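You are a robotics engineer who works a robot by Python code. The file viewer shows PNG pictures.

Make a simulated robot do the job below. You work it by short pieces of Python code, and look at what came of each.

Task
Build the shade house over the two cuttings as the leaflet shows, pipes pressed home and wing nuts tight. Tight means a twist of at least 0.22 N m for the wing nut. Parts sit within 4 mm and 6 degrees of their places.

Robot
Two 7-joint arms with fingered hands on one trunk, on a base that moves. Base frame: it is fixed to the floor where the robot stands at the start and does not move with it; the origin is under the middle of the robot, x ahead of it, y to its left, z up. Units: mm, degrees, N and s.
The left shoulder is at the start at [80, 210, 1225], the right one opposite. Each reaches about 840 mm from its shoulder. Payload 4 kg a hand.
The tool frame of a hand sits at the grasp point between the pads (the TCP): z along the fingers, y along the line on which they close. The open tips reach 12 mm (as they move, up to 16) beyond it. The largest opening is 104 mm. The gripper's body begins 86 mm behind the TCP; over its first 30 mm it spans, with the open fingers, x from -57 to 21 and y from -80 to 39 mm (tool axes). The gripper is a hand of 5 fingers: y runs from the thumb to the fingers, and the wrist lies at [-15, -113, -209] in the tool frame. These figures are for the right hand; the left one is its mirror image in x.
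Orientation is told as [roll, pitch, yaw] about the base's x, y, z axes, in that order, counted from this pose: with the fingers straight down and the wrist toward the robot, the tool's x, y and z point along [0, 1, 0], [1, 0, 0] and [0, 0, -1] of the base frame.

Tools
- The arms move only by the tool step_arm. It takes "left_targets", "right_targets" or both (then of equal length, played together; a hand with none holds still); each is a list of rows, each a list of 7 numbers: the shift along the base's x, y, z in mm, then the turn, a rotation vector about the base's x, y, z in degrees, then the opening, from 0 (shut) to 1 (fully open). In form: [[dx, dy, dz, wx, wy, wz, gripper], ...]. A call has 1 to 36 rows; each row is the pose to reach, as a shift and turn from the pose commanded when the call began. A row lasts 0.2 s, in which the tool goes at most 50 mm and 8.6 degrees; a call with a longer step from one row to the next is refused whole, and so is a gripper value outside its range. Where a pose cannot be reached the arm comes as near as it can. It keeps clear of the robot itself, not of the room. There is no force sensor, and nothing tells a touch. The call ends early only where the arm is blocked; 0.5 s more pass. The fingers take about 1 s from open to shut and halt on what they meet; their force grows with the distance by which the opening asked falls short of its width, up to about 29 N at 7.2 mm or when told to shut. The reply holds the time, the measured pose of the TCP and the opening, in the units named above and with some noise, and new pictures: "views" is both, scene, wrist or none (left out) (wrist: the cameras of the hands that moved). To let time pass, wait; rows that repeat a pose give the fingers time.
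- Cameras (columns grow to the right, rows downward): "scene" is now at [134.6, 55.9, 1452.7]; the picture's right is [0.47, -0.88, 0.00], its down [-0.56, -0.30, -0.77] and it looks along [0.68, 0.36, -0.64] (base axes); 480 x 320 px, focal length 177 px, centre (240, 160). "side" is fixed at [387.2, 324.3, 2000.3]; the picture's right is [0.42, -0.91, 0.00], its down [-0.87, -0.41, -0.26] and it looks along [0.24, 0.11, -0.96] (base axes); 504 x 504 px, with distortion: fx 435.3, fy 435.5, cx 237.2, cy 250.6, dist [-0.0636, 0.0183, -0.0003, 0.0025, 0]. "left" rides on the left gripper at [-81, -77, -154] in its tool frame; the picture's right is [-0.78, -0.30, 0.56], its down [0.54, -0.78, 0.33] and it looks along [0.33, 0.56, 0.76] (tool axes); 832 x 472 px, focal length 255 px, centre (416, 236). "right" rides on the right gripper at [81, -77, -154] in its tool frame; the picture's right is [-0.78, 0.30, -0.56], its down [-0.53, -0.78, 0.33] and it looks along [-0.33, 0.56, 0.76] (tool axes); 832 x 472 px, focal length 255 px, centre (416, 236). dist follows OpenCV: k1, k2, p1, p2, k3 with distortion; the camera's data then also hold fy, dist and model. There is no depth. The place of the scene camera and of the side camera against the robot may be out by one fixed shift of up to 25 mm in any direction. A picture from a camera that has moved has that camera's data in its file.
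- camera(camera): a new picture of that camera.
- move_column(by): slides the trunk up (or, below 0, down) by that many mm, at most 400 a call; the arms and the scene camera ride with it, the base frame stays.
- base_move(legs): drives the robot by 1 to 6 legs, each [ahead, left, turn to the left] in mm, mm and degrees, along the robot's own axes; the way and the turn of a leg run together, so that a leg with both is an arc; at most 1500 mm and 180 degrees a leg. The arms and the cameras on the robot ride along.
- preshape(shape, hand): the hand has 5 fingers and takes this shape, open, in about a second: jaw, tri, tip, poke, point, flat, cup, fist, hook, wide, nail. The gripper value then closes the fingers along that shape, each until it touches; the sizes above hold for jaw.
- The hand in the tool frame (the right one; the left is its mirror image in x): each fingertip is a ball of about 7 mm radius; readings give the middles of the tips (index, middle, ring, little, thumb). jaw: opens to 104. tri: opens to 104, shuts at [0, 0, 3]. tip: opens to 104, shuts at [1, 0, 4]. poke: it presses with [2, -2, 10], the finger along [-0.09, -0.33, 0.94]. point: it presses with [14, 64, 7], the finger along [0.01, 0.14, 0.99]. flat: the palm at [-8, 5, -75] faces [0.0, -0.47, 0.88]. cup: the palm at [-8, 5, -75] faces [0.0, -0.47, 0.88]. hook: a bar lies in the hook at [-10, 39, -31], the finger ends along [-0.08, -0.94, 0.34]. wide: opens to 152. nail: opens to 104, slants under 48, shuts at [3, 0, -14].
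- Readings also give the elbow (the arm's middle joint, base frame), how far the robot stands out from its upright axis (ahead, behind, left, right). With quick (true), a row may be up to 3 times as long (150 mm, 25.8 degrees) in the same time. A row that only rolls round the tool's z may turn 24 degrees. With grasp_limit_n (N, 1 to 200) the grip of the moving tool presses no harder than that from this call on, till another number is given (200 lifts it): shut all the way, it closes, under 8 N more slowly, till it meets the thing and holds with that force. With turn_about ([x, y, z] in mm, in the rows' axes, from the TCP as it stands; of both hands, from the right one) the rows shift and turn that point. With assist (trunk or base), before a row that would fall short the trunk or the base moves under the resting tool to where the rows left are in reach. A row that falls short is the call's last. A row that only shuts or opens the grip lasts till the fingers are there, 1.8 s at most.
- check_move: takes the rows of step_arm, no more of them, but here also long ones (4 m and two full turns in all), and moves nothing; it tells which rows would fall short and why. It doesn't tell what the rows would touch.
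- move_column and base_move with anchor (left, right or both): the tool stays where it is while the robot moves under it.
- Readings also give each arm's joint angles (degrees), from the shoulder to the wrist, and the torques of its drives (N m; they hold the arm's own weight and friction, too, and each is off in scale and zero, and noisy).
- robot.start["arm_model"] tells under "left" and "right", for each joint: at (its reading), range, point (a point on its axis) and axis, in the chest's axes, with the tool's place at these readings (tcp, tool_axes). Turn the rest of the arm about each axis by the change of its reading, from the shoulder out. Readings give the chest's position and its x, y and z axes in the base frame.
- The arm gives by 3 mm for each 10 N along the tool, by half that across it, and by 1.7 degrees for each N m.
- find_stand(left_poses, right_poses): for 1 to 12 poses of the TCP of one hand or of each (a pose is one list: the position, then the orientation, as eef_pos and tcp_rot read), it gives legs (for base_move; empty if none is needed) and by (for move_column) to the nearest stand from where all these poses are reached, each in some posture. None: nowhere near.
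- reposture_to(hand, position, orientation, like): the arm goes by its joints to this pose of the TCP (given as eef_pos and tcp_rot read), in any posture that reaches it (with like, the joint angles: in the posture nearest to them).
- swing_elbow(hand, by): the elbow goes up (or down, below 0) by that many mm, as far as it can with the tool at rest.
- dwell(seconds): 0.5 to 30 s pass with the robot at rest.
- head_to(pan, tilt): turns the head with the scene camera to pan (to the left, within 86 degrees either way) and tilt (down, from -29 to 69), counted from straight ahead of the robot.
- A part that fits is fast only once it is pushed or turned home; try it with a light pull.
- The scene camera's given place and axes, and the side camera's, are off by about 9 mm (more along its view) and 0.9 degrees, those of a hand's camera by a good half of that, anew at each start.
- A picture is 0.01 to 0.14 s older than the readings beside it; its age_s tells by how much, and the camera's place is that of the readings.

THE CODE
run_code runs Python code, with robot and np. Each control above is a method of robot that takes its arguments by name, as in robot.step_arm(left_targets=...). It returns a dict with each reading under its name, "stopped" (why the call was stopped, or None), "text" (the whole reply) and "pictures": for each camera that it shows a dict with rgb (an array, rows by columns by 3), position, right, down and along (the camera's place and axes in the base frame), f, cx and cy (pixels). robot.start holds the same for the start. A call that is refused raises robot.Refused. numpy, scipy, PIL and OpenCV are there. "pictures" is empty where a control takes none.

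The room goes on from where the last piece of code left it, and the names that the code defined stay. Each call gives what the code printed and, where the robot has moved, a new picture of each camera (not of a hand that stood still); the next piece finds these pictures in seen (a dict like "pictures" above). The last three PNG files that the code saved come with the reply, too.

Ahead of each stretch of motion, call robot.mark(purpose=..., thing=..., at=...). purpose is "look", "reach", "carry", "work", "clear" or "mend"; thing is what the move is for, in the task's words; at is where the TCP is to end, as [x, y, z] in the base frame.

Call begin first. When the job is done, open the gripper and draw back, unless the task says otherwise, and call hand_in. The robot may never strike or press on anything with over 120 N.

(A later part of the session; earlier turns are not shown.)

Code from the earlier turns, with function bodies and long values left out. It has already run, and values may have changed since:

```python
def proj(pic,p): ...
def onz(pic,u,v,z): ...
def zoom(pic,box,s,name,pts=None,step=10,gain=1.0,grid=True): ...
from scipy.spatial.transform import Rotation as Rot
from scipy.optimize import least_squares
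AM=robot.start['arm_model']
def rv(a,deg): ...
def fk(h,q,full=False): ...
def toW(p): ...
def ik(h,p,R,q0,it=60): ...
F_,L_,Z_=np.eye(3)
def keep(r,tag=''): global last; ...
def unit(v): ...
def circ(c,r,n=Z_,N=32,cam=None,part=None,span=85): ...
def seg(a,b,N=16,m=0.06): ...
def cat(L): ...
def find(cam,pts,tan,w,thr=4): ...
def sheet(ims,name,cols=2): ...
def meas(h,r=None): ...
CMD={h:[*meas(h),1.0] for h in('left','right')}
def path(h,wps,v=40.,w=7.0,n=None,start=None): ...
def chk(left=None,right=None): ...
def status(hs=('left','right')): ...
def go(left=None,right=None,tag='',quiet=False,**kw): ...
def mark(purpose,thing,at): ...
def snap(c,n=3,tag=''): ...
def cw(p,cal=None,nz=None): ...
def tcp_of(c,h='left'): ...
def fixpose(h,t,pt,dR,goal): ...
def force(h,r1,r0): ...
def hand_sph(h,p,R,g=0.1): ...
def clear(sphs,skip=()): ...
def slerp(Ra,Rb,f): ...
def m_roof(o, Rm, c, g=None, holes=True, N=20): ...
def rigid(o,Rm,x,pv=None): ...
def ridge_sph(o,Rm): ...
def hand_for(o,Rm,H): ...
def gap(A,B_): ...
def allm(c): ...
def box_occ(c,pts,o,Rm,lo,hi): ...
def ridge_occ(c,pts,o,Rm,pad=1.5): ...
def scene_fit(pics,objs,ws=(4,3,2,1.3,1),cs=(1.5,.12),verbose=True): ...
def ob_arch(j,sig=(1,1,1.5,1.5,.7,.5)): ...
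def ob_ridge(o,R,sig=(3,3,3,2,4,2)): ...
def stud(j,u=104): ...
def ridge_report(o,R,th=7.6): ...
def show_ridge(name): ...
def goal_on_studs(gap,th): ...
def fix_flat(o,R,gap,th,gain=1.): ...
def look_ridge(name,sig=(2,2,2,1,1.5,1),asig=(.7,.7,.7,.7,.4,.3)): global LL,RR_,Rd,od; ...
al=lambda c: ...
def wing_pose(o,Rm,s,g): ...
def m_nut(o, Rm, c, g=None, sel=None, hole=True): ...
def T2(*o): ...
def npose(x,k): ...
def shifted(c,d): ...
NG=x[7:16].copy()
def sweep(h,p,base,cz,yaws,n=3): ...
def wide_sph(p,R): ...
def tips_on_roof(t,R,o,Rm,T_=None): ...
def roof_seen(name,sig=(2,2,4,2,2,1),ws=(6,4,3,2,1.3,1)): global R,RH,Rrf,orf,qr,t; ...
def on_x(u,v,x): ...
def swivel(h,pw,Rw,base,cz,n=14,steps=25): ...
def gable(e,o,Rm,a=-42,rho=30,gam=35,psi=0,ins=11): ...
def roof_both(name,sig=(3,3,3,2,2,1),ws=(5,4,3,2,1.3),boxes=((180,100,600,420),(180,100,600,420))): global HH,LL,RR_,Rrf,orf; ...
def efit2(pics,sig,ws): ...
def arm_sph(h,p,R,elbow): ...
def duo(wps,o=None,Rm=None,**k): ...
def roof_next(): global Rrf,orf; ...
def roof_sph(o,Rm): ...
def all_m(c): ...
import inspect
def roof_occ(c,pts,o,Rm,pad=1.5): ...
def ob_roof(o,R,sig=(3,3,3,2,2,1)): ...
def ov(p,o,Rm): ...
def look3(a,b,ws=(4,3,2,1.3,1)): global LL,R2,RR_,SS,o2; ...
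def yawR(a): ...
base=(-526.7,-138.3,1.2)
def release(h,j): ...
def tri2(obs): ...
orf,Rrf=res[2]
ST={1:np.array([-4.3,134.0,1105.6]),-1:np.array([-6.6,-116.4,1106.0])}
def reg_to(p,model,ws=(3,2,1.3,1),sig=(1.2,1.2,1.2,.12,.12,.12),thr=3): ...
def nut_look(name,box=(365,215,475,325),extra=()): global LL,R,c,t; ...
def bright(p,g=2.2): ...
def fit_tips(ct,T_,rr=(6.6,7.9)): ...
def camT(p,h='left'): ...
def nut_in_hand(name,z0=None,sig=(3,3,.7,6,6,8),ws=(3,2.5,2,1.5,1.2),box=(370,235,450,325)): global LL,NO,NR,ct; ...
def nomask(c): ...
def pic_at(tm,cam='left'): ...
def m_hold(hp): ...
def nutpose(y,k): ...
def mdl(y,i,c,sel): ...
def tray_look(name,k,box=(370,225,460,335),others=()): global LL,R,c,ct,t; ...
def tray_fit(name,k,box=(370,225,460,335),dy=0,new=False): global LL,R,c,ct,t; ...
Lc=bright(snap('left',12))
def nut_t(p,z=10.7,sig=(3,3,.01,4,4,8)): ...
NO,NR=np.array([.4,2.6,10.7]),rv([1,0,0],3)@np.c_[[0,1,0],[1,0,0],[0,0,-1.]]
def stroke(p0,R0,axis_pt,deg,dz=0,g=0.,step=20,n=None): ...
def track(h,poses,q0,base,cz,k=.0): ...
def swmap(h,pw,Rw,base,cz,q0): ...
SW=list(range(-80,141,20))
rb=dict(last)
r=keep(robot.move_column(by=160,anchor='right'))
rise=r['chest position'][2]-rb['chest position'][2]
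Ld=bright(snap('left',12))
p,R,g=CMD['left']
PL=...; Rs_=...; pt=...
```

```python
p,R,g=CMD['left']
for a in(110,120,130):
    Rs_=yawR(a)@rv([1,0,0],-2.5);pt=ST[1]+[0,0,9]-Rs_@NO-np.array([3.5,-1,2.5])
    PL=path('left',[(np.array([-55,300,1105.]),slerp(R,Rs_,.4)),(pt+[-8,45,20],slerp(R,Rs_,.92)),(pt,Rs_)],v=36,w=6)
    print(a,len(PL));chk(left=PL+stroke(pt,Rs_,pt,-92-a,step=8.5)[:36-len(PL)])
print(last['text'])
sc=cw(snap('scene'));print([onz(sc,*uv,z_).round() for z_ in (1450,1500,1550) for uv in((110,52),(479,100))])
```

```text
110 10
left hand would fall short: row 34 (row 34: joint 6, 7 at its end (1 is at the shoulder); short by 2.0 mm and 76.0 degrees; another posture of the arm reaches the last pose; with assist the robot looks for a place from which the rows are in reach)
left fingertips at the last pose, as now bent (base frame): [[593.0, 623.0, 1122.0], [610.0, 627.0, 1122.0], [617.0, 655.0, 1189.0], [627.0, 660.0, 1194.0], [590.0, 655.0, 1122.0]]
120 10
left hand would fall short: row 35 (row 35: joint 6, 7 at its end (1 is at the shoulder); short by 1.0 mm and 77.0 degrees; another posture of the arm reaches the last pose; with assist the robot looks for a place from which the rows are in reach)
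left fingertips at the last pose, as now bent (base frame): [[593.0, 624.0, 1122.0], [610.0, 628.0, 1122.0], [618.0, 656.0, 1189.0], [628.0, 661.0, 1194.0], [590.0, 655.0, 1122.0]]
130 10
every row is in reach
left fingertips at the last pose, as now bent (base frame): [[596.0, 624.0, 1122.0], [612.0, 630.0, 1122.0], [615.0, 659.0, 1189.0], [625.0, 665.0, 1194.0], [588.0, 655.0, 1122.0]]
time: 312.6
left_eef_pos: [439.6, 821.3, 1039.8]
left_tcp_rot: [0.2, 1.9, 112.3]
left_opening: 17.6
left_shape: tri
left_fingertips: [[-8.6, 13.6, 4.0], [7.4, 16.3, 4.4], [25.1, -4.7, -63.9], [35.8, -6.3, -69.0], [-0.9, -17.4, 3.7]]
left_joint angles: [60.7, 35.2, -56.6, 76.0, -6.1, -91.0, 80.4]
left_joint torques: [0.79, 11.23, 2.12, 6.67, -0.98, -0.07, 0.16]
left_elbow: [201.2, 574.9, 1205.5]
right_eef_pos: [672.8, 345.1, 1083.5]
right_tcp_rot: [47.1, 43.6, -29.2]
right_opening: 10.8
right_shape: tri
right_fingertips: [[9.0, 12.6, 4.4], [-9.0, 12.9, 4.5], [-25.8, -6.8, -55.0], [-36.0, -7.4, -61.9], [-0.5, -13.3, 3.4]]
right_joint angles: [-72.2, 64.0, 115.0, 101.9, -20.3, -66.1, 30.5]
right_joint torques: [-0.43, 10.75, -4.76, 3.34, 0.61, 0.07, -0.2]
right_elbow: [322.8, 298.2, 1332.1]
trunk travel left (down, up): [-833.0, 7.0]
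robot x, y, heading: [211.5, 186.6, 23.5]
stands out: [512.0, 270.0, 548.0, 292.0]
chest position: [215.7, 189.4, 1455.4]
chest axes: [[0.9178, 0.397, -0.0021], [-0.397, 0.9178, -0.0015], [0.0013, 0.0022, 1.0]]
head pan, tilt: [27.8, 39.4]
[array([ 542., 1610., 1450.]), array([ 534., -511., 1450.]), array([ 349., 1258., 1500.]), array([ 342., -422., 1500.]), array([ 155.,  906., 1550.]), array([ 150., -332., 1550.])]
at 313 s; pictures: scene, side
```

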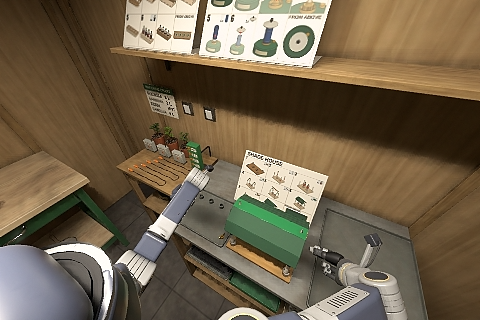

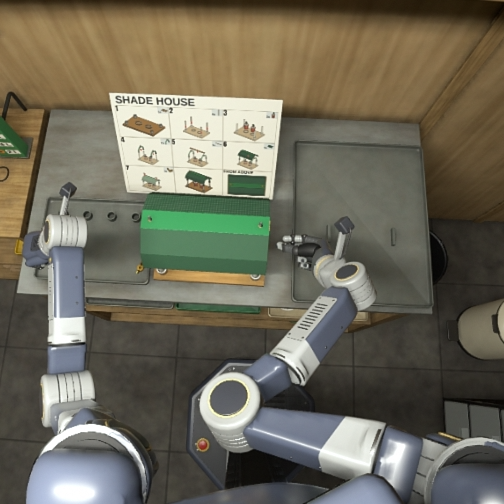

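```python
p,R,g=CMD['left']
Rs_=yawR(122)@rv([1,0,0],-2.5);pt=ST[1]+[0,0,9]-Rs_@NO-np.array([3.3,-.5,2.3])
PL=path('left',[(np.array([-58,305,1105.]),slerp(R,Rs_,.35)),(pt+[-12,50,22],slerp(R,Rs_,.9)),(pt+[0,3,7],Rs_),(pt,Rs_)],v=34,w=6)
PL=PL+[PL[-1]];print(len(PL));clear([hand_sph('left',*x[:2],.17) for x in PL])
mark('carry','wing nut',pt)
r=go(left=PL,tag='nut over stud');print(r['left_fingertips'],toW(r['left_elbow']))
LL=snap('left',12);RR_=snap('right',16)
cl,cr=cw(LL),cw(RR_);t,R=tcp_of(cl);no,nR=t+R@NO,R@NR
def m_stud(tip,c,u=Z_,ln=13.):
    d=c['position']-tip;s=unit(np.cross(u,d));return cat([circ(tip,2.1,u,N=10)]+[seg(tip+k*3*s-u*1.3,tip+k*3*s-u*ln,8,.05) for k in(1,-1)])
ims=[]
for c_,bx,s_ in((cl,(375,235,465,325),8),(cr,(155,405,235,472),10)):
    ims.append(zoom(c_,bx,s_,None,pts=proj(c_,np.r_[m_nut(no,nR,c_)[0],m_stud(ST[1],c_)[0]]),gain=1.4))
    ims.append(zoom(c_,bx,s_,None,gain=1.4))
sheet(ims,'a1.png')
```

```text
11
{'archL': (10, 10, 1), 'roof': (17, 9, 1), 'ridge': (20, 9, 1)}
left at [   0.78  132.08 1124.7 ] off [ 6.41 -0.03  1.82] rot off [-0.31 -0.07  0.2 ] open 17.6 q [-22, 54, 36, 52, -67, -113, 105]
[[-8.6, 13.6, 4.0], [7.4, 16.3, 4.4], [25.1, -4.7, -63.9], [35.8, -6.3, -69.0], [-0.9, -17.4, 3.7]] [-241.09  -24.66 1267.5 ]
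at 316 s; pictures: scene, left, side, a1.png
```

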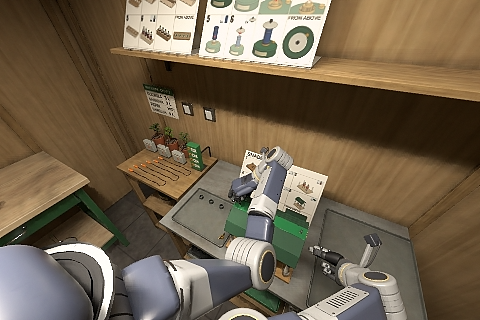

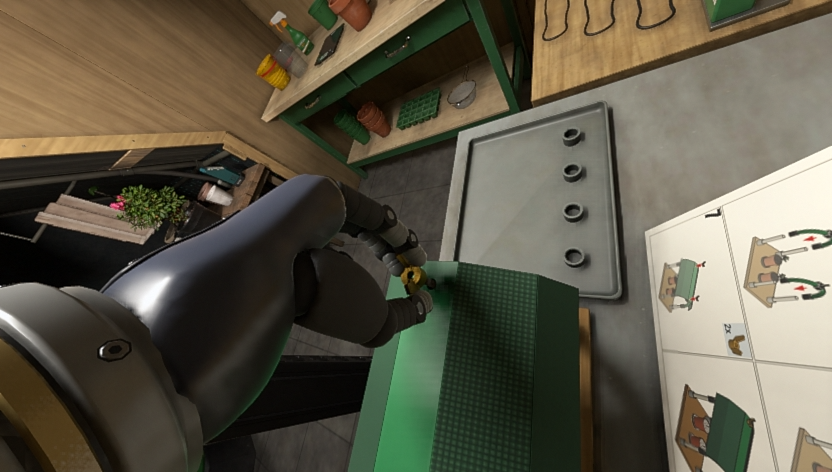

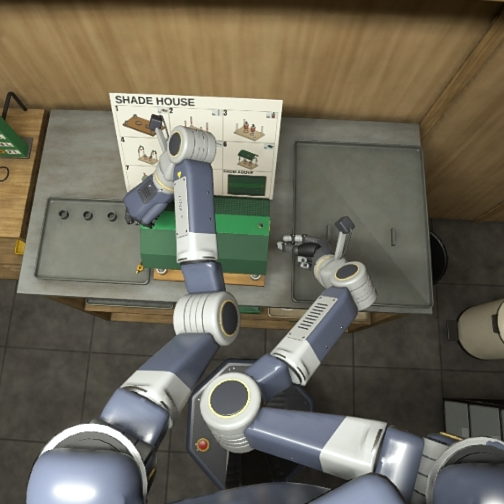

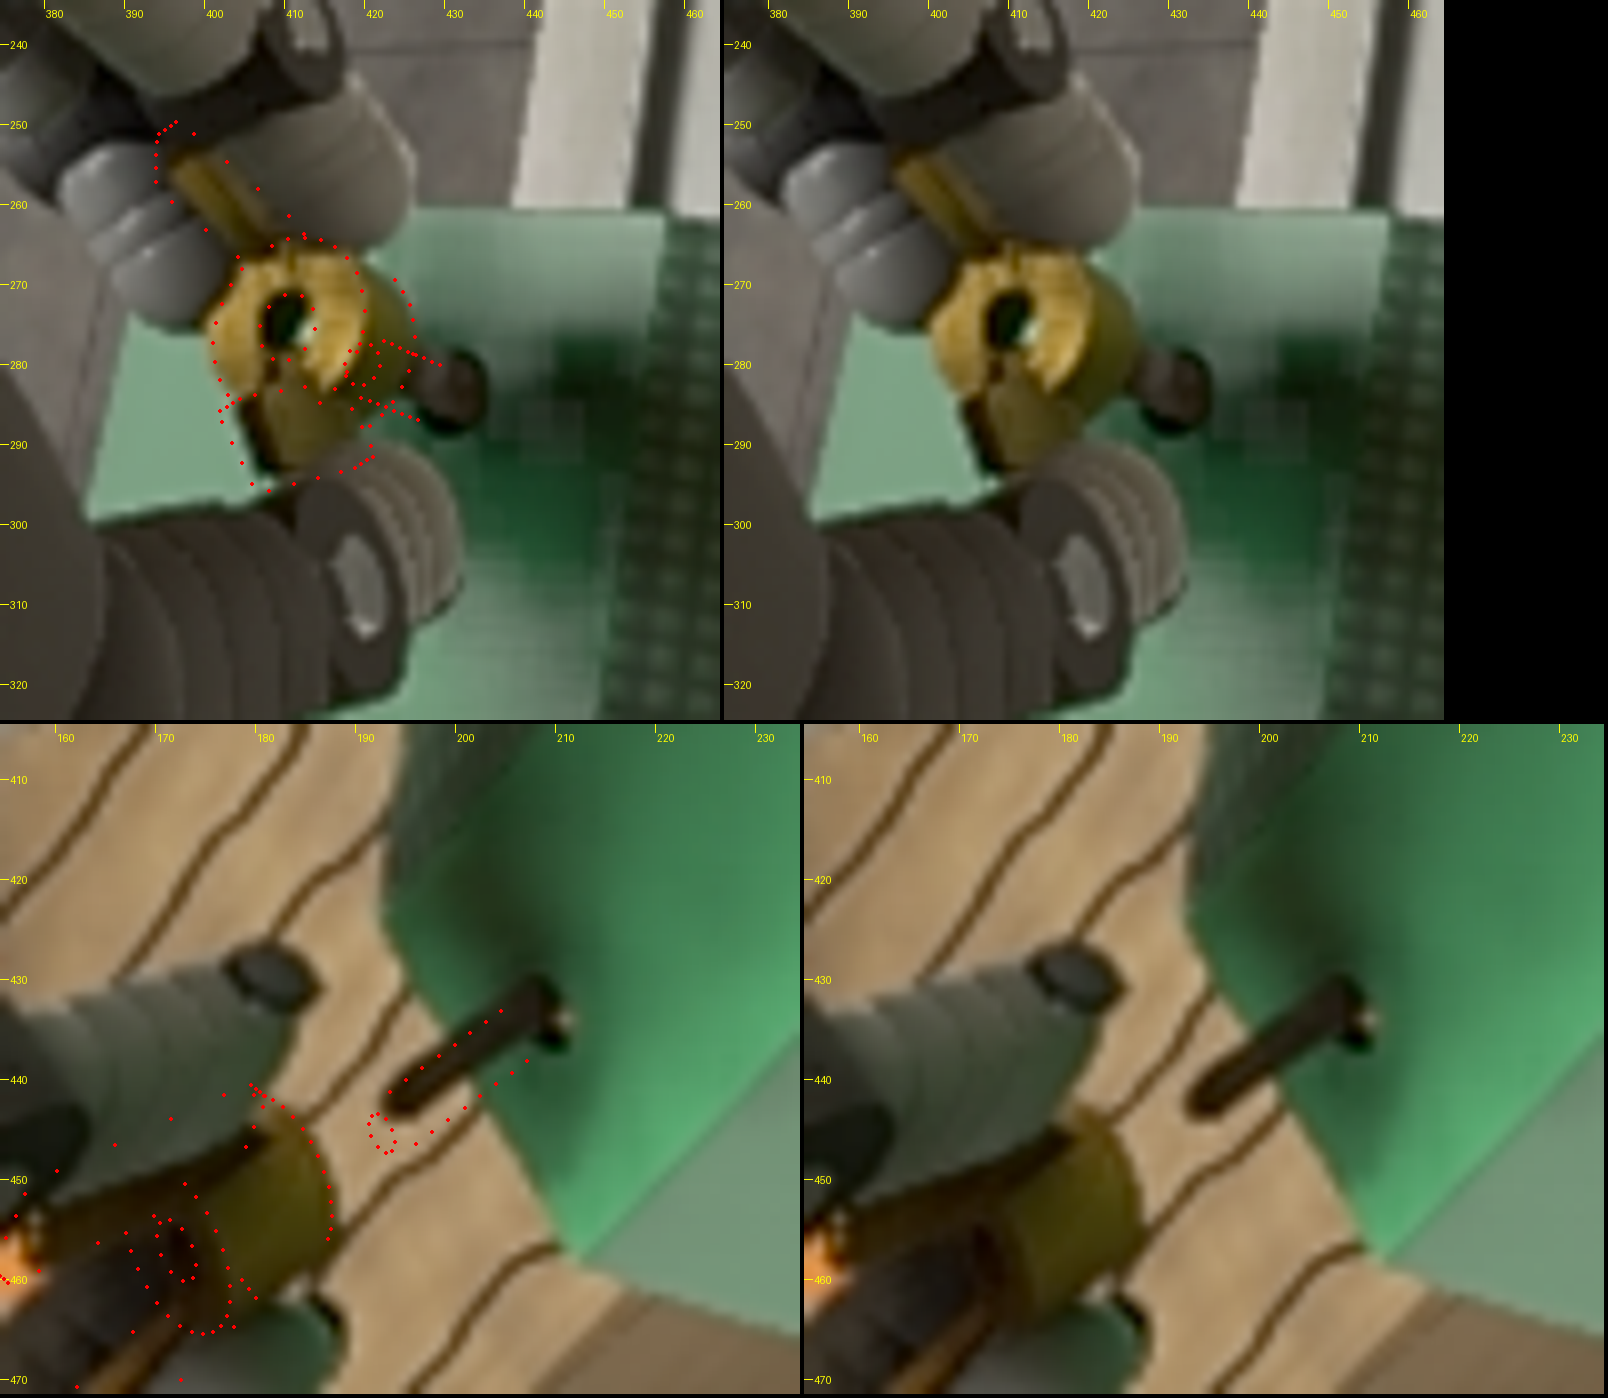

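```python
def tip_sph(t,R,T_,which=(0,1,4)):
    T_=np.array(T_);S=[]
    for i in which:
        if T_[i,2]<-25: continue
        d=np.array([0,-.42,-.91]) if i==4 else np.array([0,.33,-.94]);r_=8.4 if i==4 else 7.3
        S+=[np.r_[T_[i]+d*s,r_+.6+s*.05] for s in np.arange(0,45,4)]
    S=np.array(S);return np.c_[S[:,:3]@R.T+t,S[:,3]]
def occ_s(c,pts,S):
    o=c['position'];d=pts-o;Ln=np.linalg.norm(d,axis=1);e=d/Ln[:,None];v=S[:,:3]-o;s=e@v.T;d2=(v*v).sum(1)[None]-s*s;q=S[:,3][None]**2-d2
    return ((q>0)&(s-np.sqrt(np.maximum(q,0))<Ln[:,None])&(s>0)).any(1)
def nut_occ(c,pts,o,Rm):
    S=np.array([np.r_[o+Rm@[6*np.cos(a),6*np.sin(a),z],3.3] for a in np.arange(0,6.28,.5) for z in(2.5,6)]+[np.r_[o+Rm@[0,0,4.2],5]])
    out=occ_s(c,pts,S)
    for s in(1,-1): out|=box_occ(c,pts,*wing_pose(o,Rm,s,NG),[-4.5,-2.2,-10],[4.5,2.2,10])
    return out
def nut_scene(pics,j,no,nR,name=None,ws=(4,3,2,1.5,1.1),nsig=(2,2,2,4,4,5),rsig=(.5,.5,.3,.2,.3,.2),ssig=(.5,.5,.15),gain=1.4,stud_len=13.,half=(42,36)):
    """cameras, roof, both studs and one nut together"""
    n=18;x=np.zeros(n+6*len(pics));sg=np.r_[nsig,rsig,ssig,ssig,np.tile([1.6]*3+[.15]*3,len(pics))]
    for i,p in enumerate(pics):
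        if 'f32b' not in p: bright(p,1.5);p['f32b']=1
    NP=lambda x:rigid(no,nR,x[:6],no+nR@[0,0,6]);RP_=lambda x:rigid(orf,Rrf,x[6:12]);SP=lambda x,k:ST[k]+(x[12:15] if k==1 else x[15:18])
    for it,w in enumerate(ws):
        D=[]
        if it==1: pass
        for i,p in enumerate(pics):
            c=cw(p,nz=x[n+6*i:n+6*i+6]);cn=nomask(c);rd=p['rd']
            tl,Rl=tcp_of(cw(pics[0],nz=x[n:n+6])) if pics[0]['cam']=='left' else meas('left',rd)
            Sh=np.r_[tip_sph(tl,Rl,rd['left_fingertips']),hand_sph('left',tl,Rl,rd['left_opening']/104)[[3,4,5,7,8,9,10,11]]] if p['cam']=='left' else np.r_[tip_sph(tl,Rl,rd['left_fingertips']),hand_sph('left',tl,Rl,rd['left_opening']/104)[3:]]
            St=tip_sph(tl,Rl,rd['left_fingertips']);items=[]
            pts,tan=m_nut(*NP(x),cn);e,nn,ok=find(cn,pts,tan,w,2);ok&=~occ_s(c,pts,St);items.append(('n',(pts[ok]-NP(x)[0])@NP(x)[1],e[ok],nn[ok]))
            pts,tan=m_roof(*RP_(x),c,N=30);e,nn,ok=find(cn if p['cam']=='side' else c,pts,tan,w,3);ok&=~occ_s(c,pts,Sh)&~nut_occ(c,pts,*NP(x))
            items.append(('r',(pts[ok]-RP_(x)[0])@RP_(x)[1],e[ok],nn[ok]))
            for k in(1,-1):
                pts,tan=m_stud(SP(x,k),c,ln=stud_len);e,nn,ok=find(cn if k==j else c,pts,tan,min(w,2.5),2);ok&=~occ_s(c,pts,St if k==j else Sh)&~nut_occ(c,pts,*NP(x));items.append((k,pts[ok]-SP(x,k),e[ok],nn[ok]))
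            D.append(items)
        def f(x):
            r=[]
            for i,items in enumerate(D):
                c=cw(pics[i],nz=x[n+6*i:n+6*i+6])
                for k,Q,e,nn in items:
                    if not len(Q): continue
                    P_=Q@NP(x)[1].T+NP(x)[0] if k=='n' else Q@RP_(x)[1].T+RP_(x)[0] if k=='r' else Q+SP(x,k)
                    r.append(((proj(c,P_)-e)*nn).sum(1)/(.8 if k=='r' else .5))
            r=np.concatenate(r);k=max(1,w*.7);return np.r_[np.sign(r)*k*np.sqrt(np.log1p((r/k)**2)),x/sg]
        s=least_squares(f,x,max_nfev=8);x=s.x
    for i,p in enumerate(pics): p['nz']=x[n+6*i:n+6*i+6].copy()
    o,Rm=NP(x);sp=SP(x,j)
    print('med %.2f'%(np.median(np.abs(s.fun))*.5),'roof',x[6:12].round(1),'studs',x[12:18].round(1),[(p['cam'],p['nz'].round(1).tolist(),[len(a[1]) for a in d]) for p,d in zip(pics,D)])
    print('nut',o,'axis tilt deg',np.degrees(Rm[:2,2]).round(1),'wing yaw %.1f'%np.degrees(np.arctan2(Rm[1,0],Rm[0,0])),'| nut minus stud tip',o-sp)
    if name:
        ims=[]
        for p in pics[:2]:
            c=cw(p);u=proj(c,(o+[0,0,3])[None])[0];bx=(u[0]-half[0],u[1]-half[1],u[0]+half[0],u[1]+half[1])
            P_=np.r_[m_nut(o,Rm,c)[0],m_stud(sp,c,ln=stud_len)[0],m_roof(*RP_(x),c,N=60)[0]]
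            ims+=[zoom(c,bx,9,None,pts=proj(c,P_),gain=gain),zoom(c,bx,9,None,gain=gain)]
        sheet(ims,name)
    return o,Rm,sp,RP_(x),{k:SP(x,k) for k in(1,-1)}
o_,Rm_,sp,rp,sts=nut_scene([LL,RR_],1,no,nR,'b1.png')
t,R=tcp_of(cw(LL));print('tcp',t,'nut in tool',R.T@(o_-t),(R.T@Rm_)[:,2])
```

```text
med 0.14 roof [ 0.1  0.2 -0.3  0.1  0.2  0. ] studs [-0.  -0.3 -0.   0.3  0.2  0. ] [('left', [-3.0, -0.5, -3.7, -0.1, 0.0, 0.1], [46, 52, 19, 0]), ('right', [0.3, 1.1, -1.6, -0.1, 0.0, 0.0], [46, 193, 25, 26])]
nut [  -4.81  133.25 1115.3 ] axis tilt deg [4.4 1.4] wing yaw 121.9 | nut minus stud tip [-0.48 -0.46  9.71]
tcp [   0.21  129.92 1128.69] nut in tool [ 2.48  4.97 13.6 ] [-0.08  0.02 -1.  ]
at 316 s; pictures: b1.png
```

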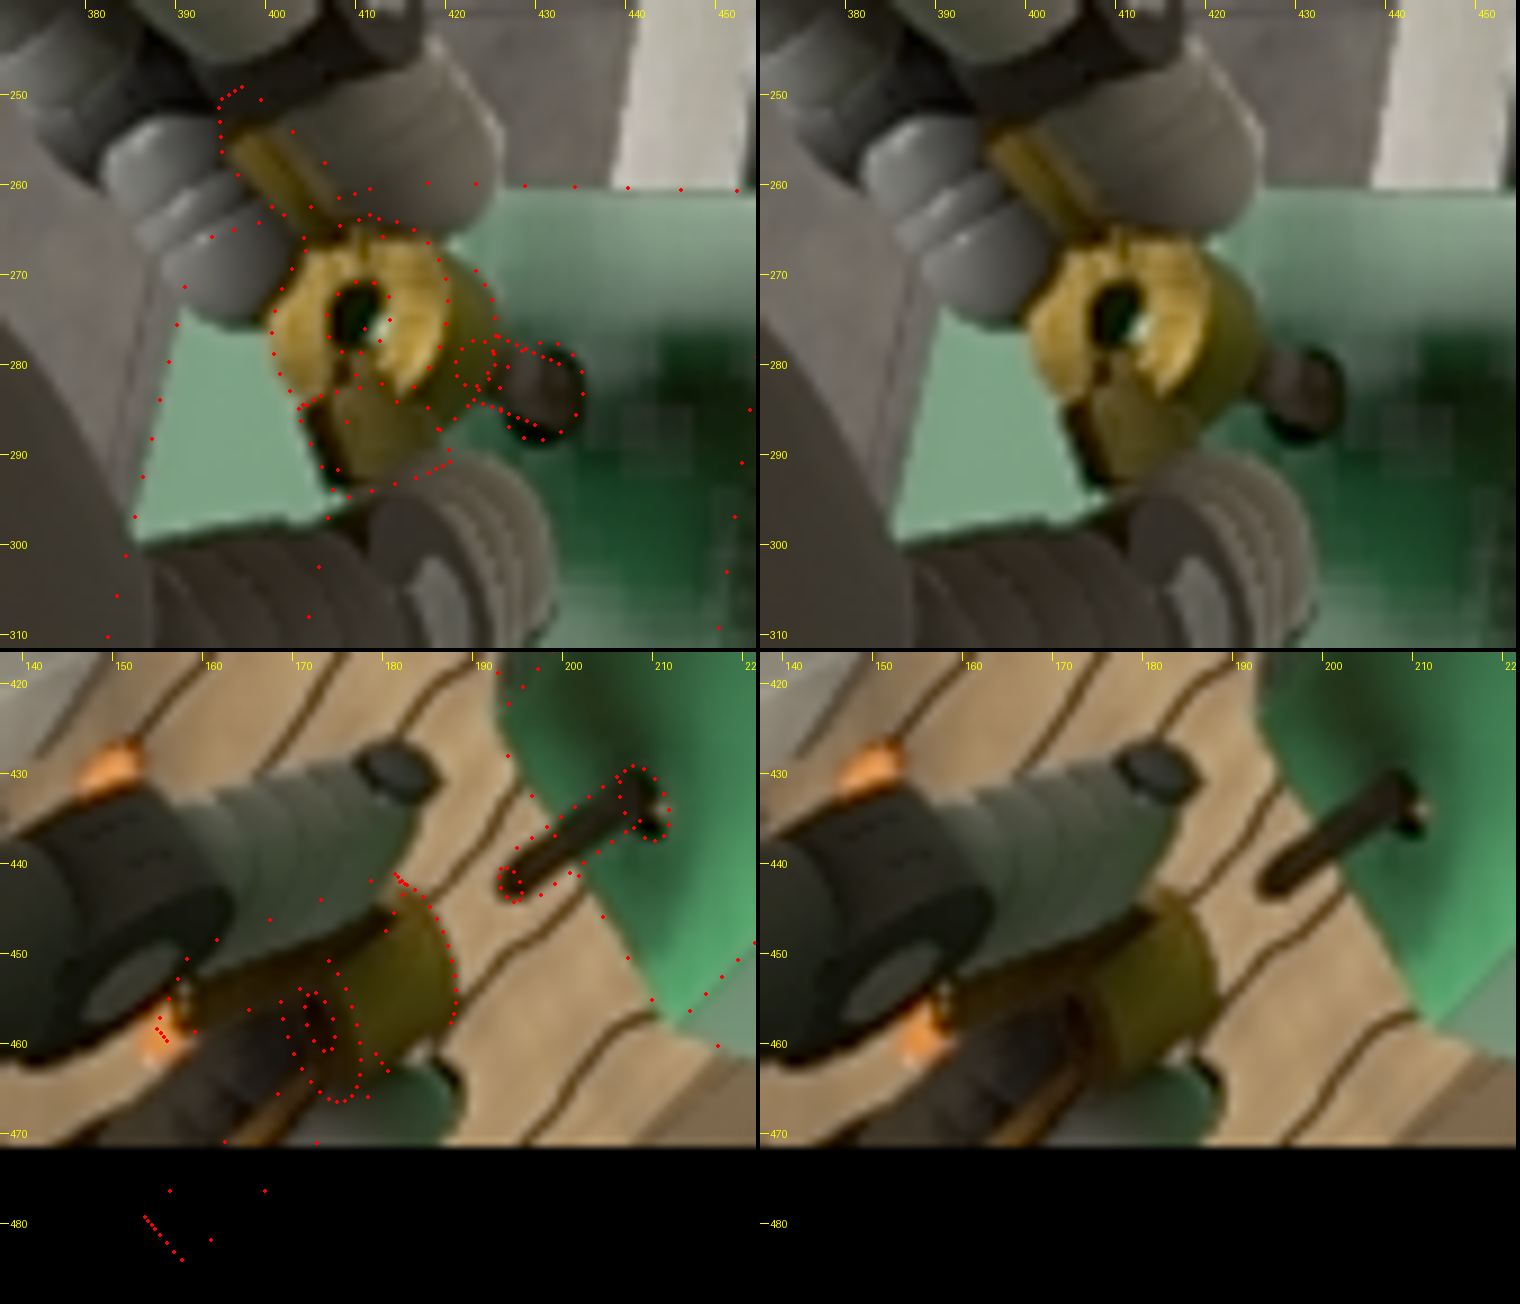

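```python
ST=sts;orf,Rrf=rp
NOT,NRT=R.T@(o_-t),R.T@Rm_
dR=Rot.from_rotvec(np.cross(Rm_[:,2],Z_)*.8).as_matrix()
tt=o_-R@NO
pg,Rg=fixpose('left',tt,o_,dR,sp+[0,0,2.5])
PL=path('left',[(pg,Rg)],n=3);PL=PL+[PL[-1]]
mark('carry','wing nut',pg)
r0=dict(last)
r=go(left=PL,tag='nut 2mm');print(r['left_fingertips'])
def nut_step(name,j=1,guess=None,**k):
    global LL,RR_,o_,Rm_,sp,rp,sts,t,R
    prev=(LL.get('nz'),RR_.get('nz'));LL=snap('left',12);RR_=snap('right',16)
    t,R=tcp_of(cw(LL,nz=prev[0]))
    g=guess or (t+R@NOT,R@NRT)
    global NZ0
    NZ0=prev
    o_,Rm_,sp,rp,sts=nut_scene([LL,RR_],j,*g,name,**k)
    t,R=tcp_of(cw(LL));print('tcp',t,'nut in tool',R.T@(o_-t),(R.T@Rm_)[:,2])
nut_step('a1.png')
```

```text
left at [  -0.96  130.74 1117.8 ] off [ 4.85 -1.63  2.08] rot off [-0.29  0.12  0.08] open 17.6 q [-25, 51, 38, 56, -68, -110, 106]
[[-8.6, 13.6, 4.0], [7.4, 16.3, 4.4], [25.1, -4.7, -63.9], [35.8, -6.3, -69.0], [-0.9, -17.4, 3.7]]
med 0.16 roof [ 0.1  0.5 -0.   0.1 -0.   0.1] studs [-0.1 -0.5 -0.1  0.2  0.3  0. ] [('left', [-1.9, -0.6, -3.6, -0.1, 0.0, 0.2], [36, 47, 12, 0]), ('right', [0.5, 0.8, -1.2, -0.2, -0.1, 0.0], [47, 193, 25, 26])]
nut [  -7.15  132.1  1111.81] axis tilt deg [-2. -2.] wing yaw 132.0 | nut minus stud tip [-2.71 -1.11  6.31]
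tcp [  -0.57  131.33 1121.77] nut in tool [5.72 3.89 9.75] [-0.01  0.01 -1.  ]
at 317 s; pictures: scene, left, side, a1.png
```

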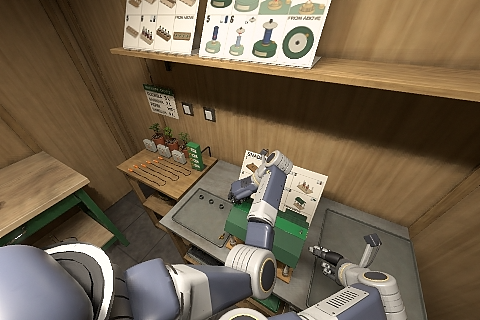

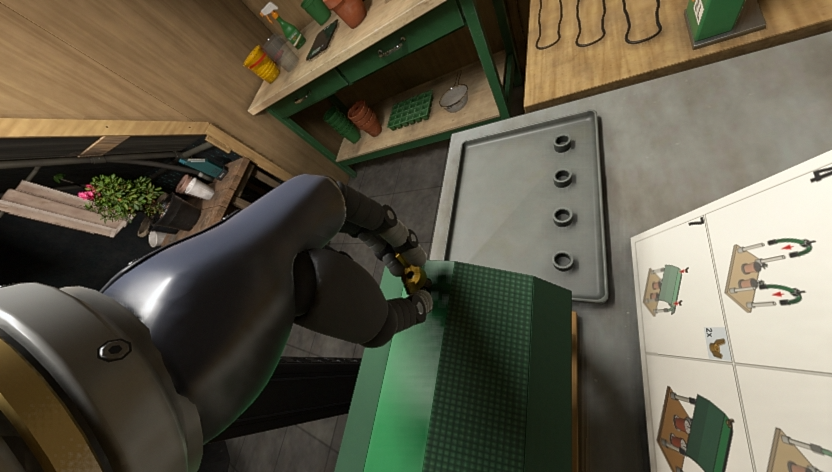

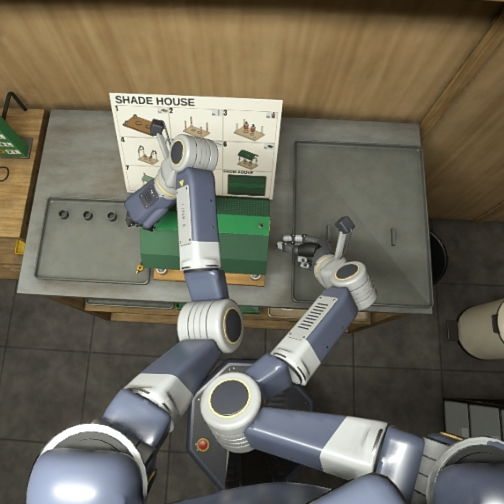

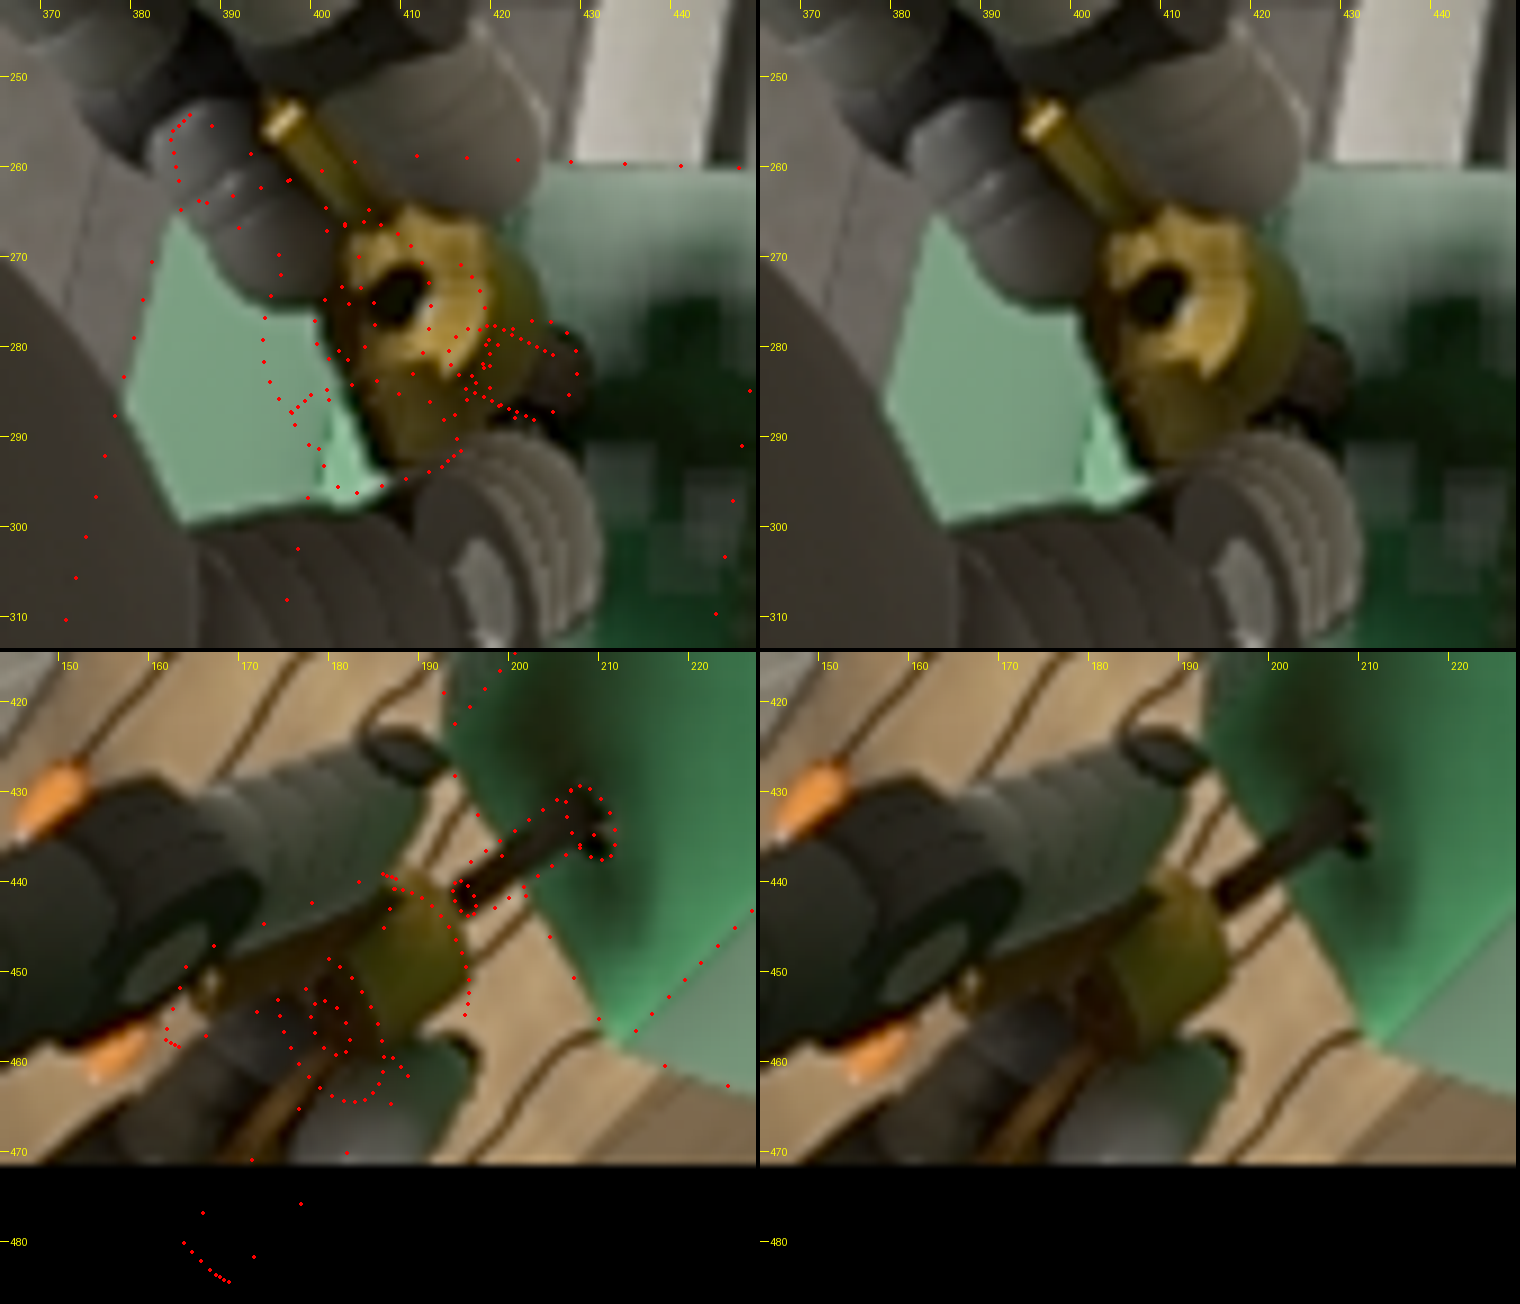

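```python
src=inspect.getsource(nut_scene)
src=src.replace("half=(42,36)):","half=(42,36),nz0=None):")
src=src.replace("    for i,p in enumerate(pics):\n        if 'f32b'","    if nz0 is not None: x[n:]=np.concatenate(nz0)\n    for i,p in enumerate(pics):\n        if 'f32b'")
src=src.replace("NP=lambda x:rigid(no,nR,x[:6],no+nR@[0,0,6]);","TC=lambda x:tcp_of(cw(pics[0],nz=x[n:n+6]));NP=lambda x:(lambda a,b:(b[0]+b[1]@a[0],b[1]@a[1]))(rigid(no,nR,x[:6],no+nR@[0,0,6]),TC(x));")
src=src.replace("            r=[]\n","            r=[];NPx=NP(x);RPx=RP_(x)\n").replace("P_=Q@NP(x)[1].T+NP(x)[0] if k=='n' else Q@RP_(x)[1].T+RP_(x)[0]","P_=Q@NPx[1].T+NPx[0] if k=='n' else Q@RPx[1].T+RPx[0]")
exec(src);NS_SRC=src
def nut_step(name,j=1,new=True,nz0=None,**k):
    global LL,RR_,o_,Rm_,sp,rp,sts,t,R
    nz0=nz0 or [LL.get('nz',np.zeros(6)),RR_.get('nz',np.zeros(6))]
    if new: LL=snap('left',12);RR_=snap('right',16)
    o_,Rm_,sp,rp,sts=nut_scene([LL,RR_],j,NOT,NRT,name,nz0=nz0,**k)
    t,R=tcp_of(cw(LL));print('tcp',t,'nut in tool',R.T@(o_-t),(R.T@Rm_)[:,2])
nut_step('b1.png',new=False,nz0=list(NZ0),nsig=(1,1,1,2,2,3))
```

```text
med 0.15 roof [-0.  -0.2 -0.1 -0.1 -0.3  0. ] studs [ 0.2  0.3  0.   0.1  0.  -0. ] [('left', [-1.8, 1.3, 0.3, 0.1, -0.3, 0.0], [50, 64, 8, 0]), ('right', [0.7, 1.5, -1.7, 0.1, -0.1, -0.1], [42, 190, 20, 26])]
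nut [  -5.46  134.32 1108.51] axis tilt deg [1.7 0.3] wing yaw 121.8 | nut minus stud tip [-1.37  0.32  2.91]
tcp [  -3.45  131.34 1118.63] nut in tool [ 0.67  3.26 10.2 ] [-0.08  0.02 -1.  ]
at 317 s; pictures: b1.png
```

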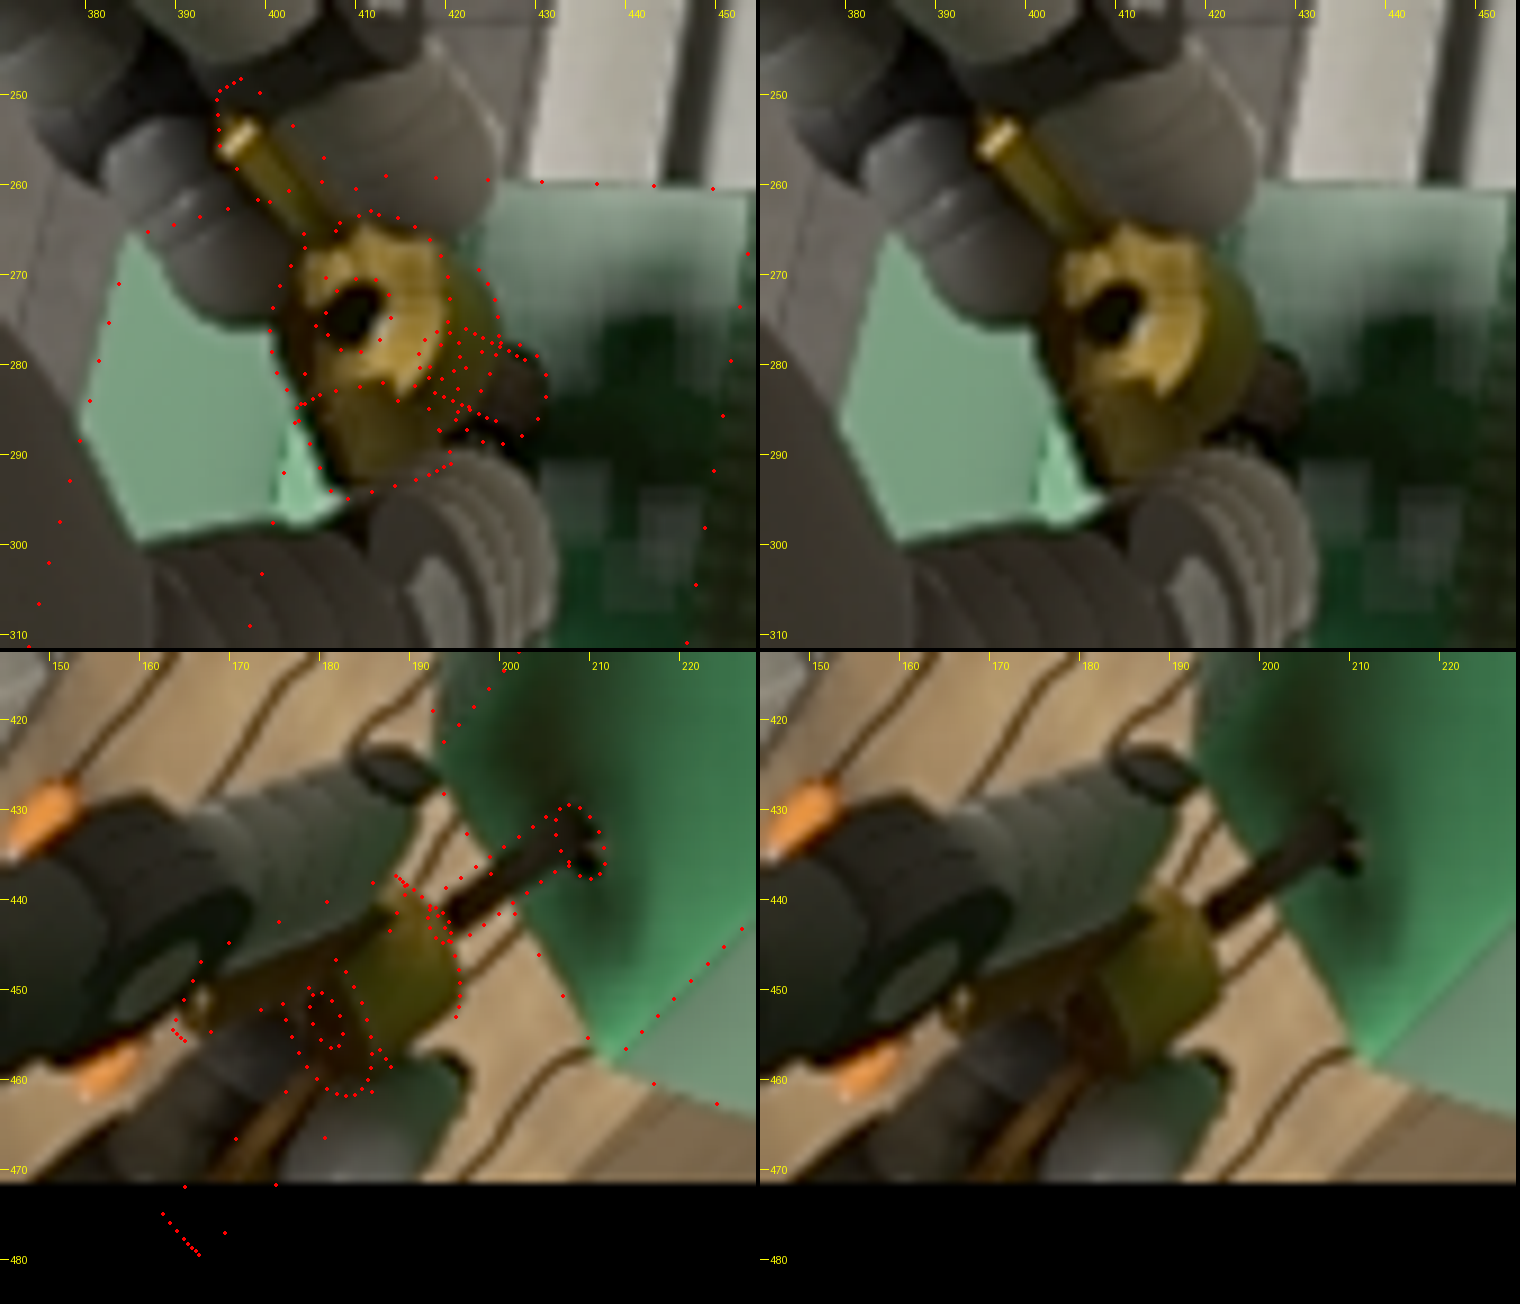

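```python
NOT,NRT=R.T@(o_-t),R.T@Rm_
p,Rc,g=CMD['left'];pg=p+[1.4,-.3,-2.0]
mark('carry','wing nut',pg)
r=go(left=[(p+[1.4,-.3,-1.2],Rc,0.),(pg,Rc,0.),(pg,Rc,0.)],tag='nut 1mm');print(r['left_fingertips'])
nut_step('a1.png',nsig=(.7,.7,.7,2,2,3),ws=(3,2,1.5,1.1))
```

```text
left at [  -0.65  132.02 1117.4 ] off [ 3.76 -0.05  3.68] rot off [-0.29  0.12  0.18] open 17.6 q [-25, 51, 38, 56, -68, -110, 106]
[[-8.6, 13.6, 4.0], [7.4, 16.3, 4.4], [25.1, -4.7, -63.9], [35.8, -6.3, -69.0], [-0.9, -17.4, 3.7]]
med 0.14 roof [ 0.2 -0.  -0.  -0.  -0.2 -0. ] studs [ 0.2  0.  -0.   0.1 -0.1 -0. ] [('left', [-2.4, -0.3, 1.5, 0.1, -0.2, 0.0], [52, 65, 4, 0]), ('right', [0.5, 1.4, -1.5, 0.0, -0.1, -0.0], [41, 191, 15, 26])]
nut [  -4.29  134.83 1106.75] axis tilt deg [2.1 0.4] wing yaw 121.7 | nut minus stud tip [-0.1   1.09  1.17]
tcp [  -2.57  131.99 1116.3 ] nut in tool [0.46 3.01 9.63] [-0.09  0.02 -1.  ]
at 318 s; pictures: scene, side, a1.png
```

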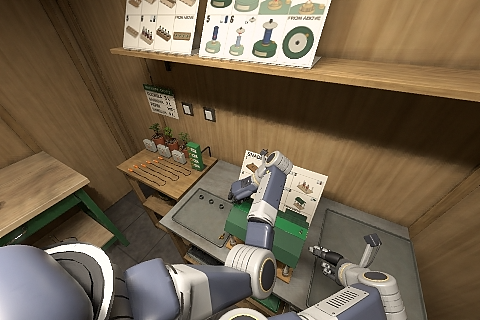

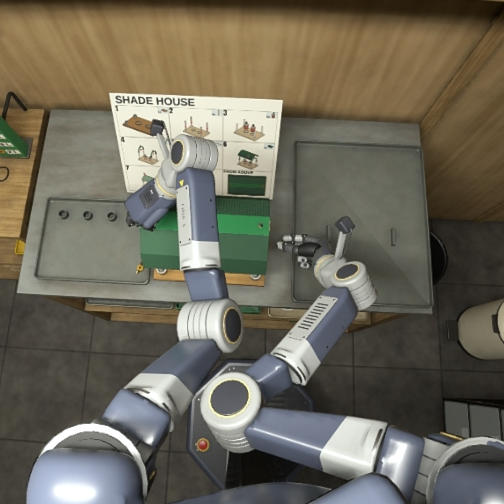

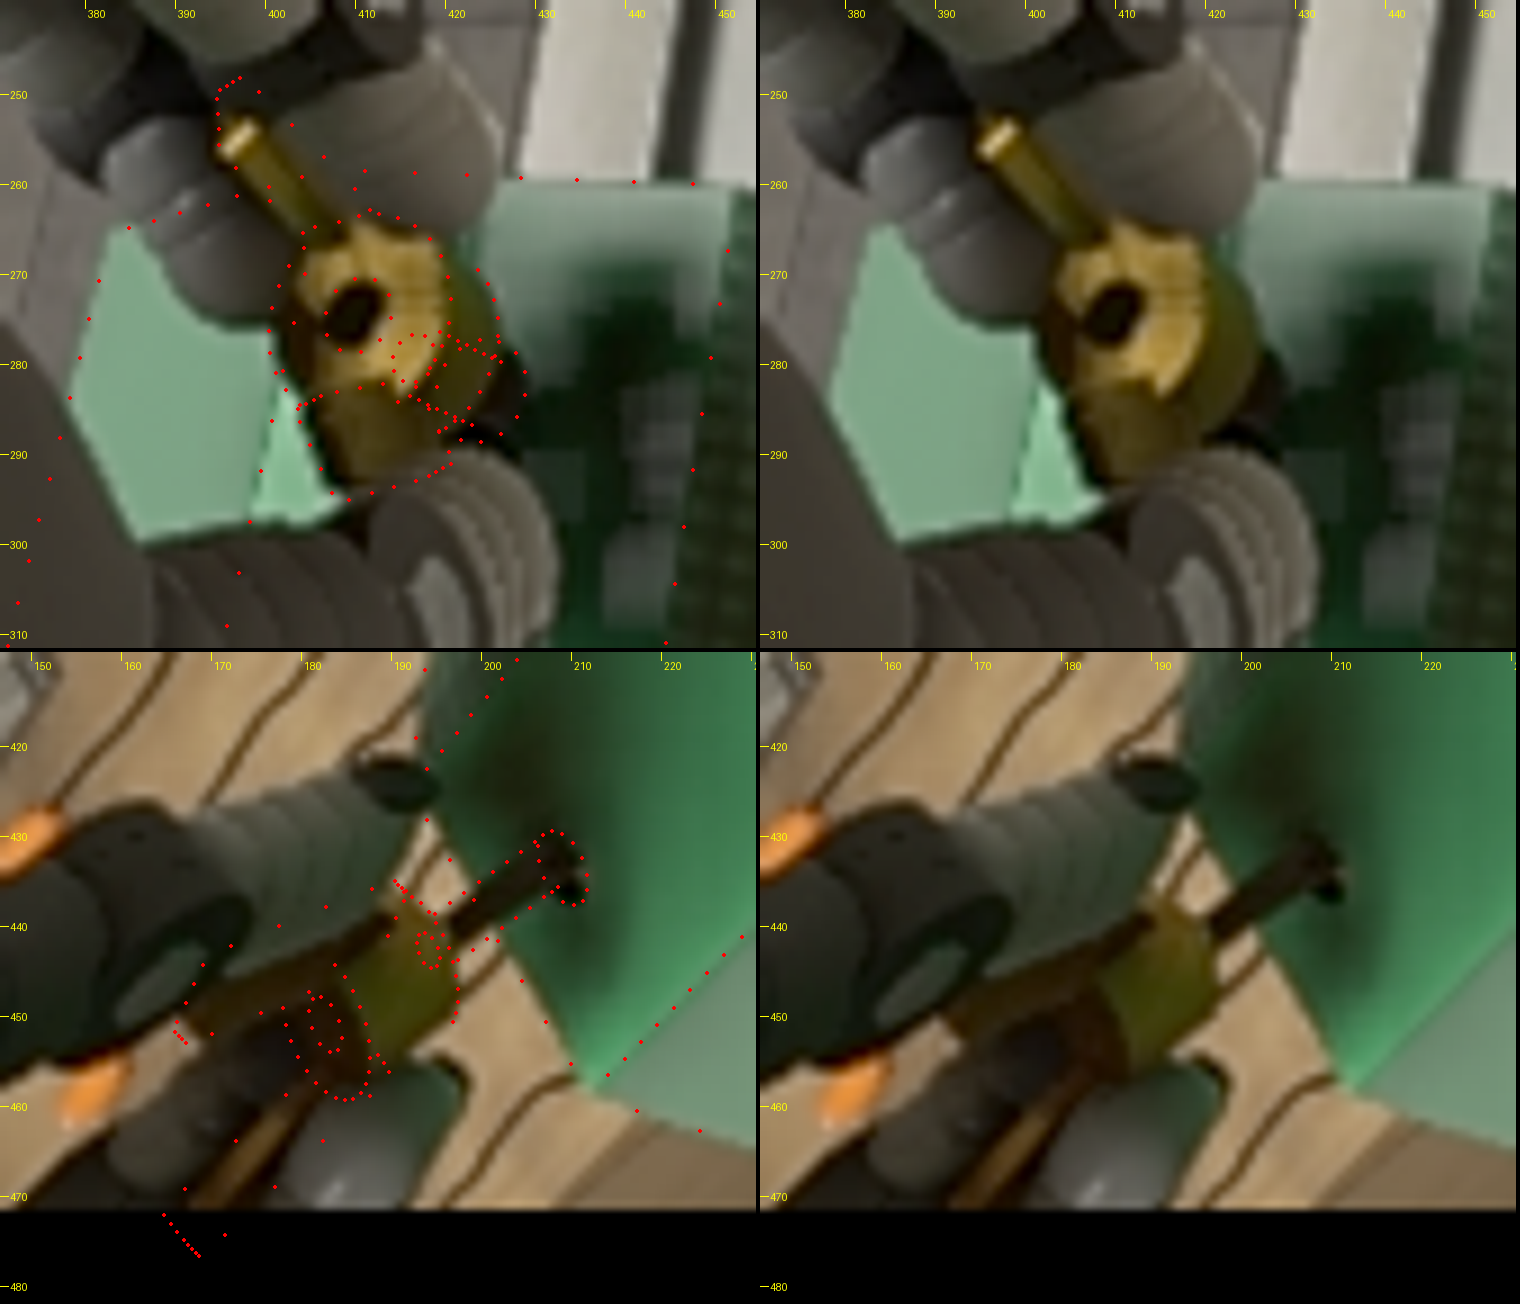

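```python
NOT,NRT=R.T@(o_-t),R.T@Rm_
p,Rc,g=CMD['left'];pg=p+[0,-.9,-3.6]
mark('carry','wing nut',pg)
r0=dict(last)
r=go(left=[(p+[0,-.9,-.5],Rc,0.),(p+[0,-.9,-2],Rc,0.),(pg,Rc,0.),(pg,Rc,0.)],tag='nut on');print(r['left_fingertips'],force('left',last,r0))
nut_step('b1.png',nsig=(.7,.7,1,2,2,3),ws=(3,2,1.5,1.1))
```

```text
left at [   0.93  130.61 1110.9 ] off [ 5.34 -0.56  0.78] rot off [-0.29  0.12  0.08] open 14.9 q [-25, 51, 38, 55, -67, -109, 107]
[[-9.6, 14.2, 4.8], [10.4, 15.3, 4.3], [25.1, -4.7, -63.9], [35.8, -6.3, -69.0], [-1.9, -16.4, 3.4]] [ 0.12 -0.55  0.1 ]
med 0.13 roof [ 0.3  0.  -0.   0.  -0.3  0. ] studs [-0.1  0.  -0.   0.2  0.   0. ] [('left', [-2.2, 0.4, 1.4, 0.0, -0.3, 0.2], [51, 64, 0, 0]), ('right', [0.6, 1.3, -1.4, 0.0, -0.2, -0.1], [46, 182, 7, 26])]
nut [  -4.37  134.07 1101.27] axis tilt deg [1.2 0.7] wing yaw 124.8 | nut minus stud tip [ 0.03  0.34 -4.31]
tcp [  -2.34  130.69 1110.87] nut in tool [0.46 3.62 9.71] [-0.08  0.03 -1.  ]
at 319 s; pictures: scene, left, side, b1.png
```

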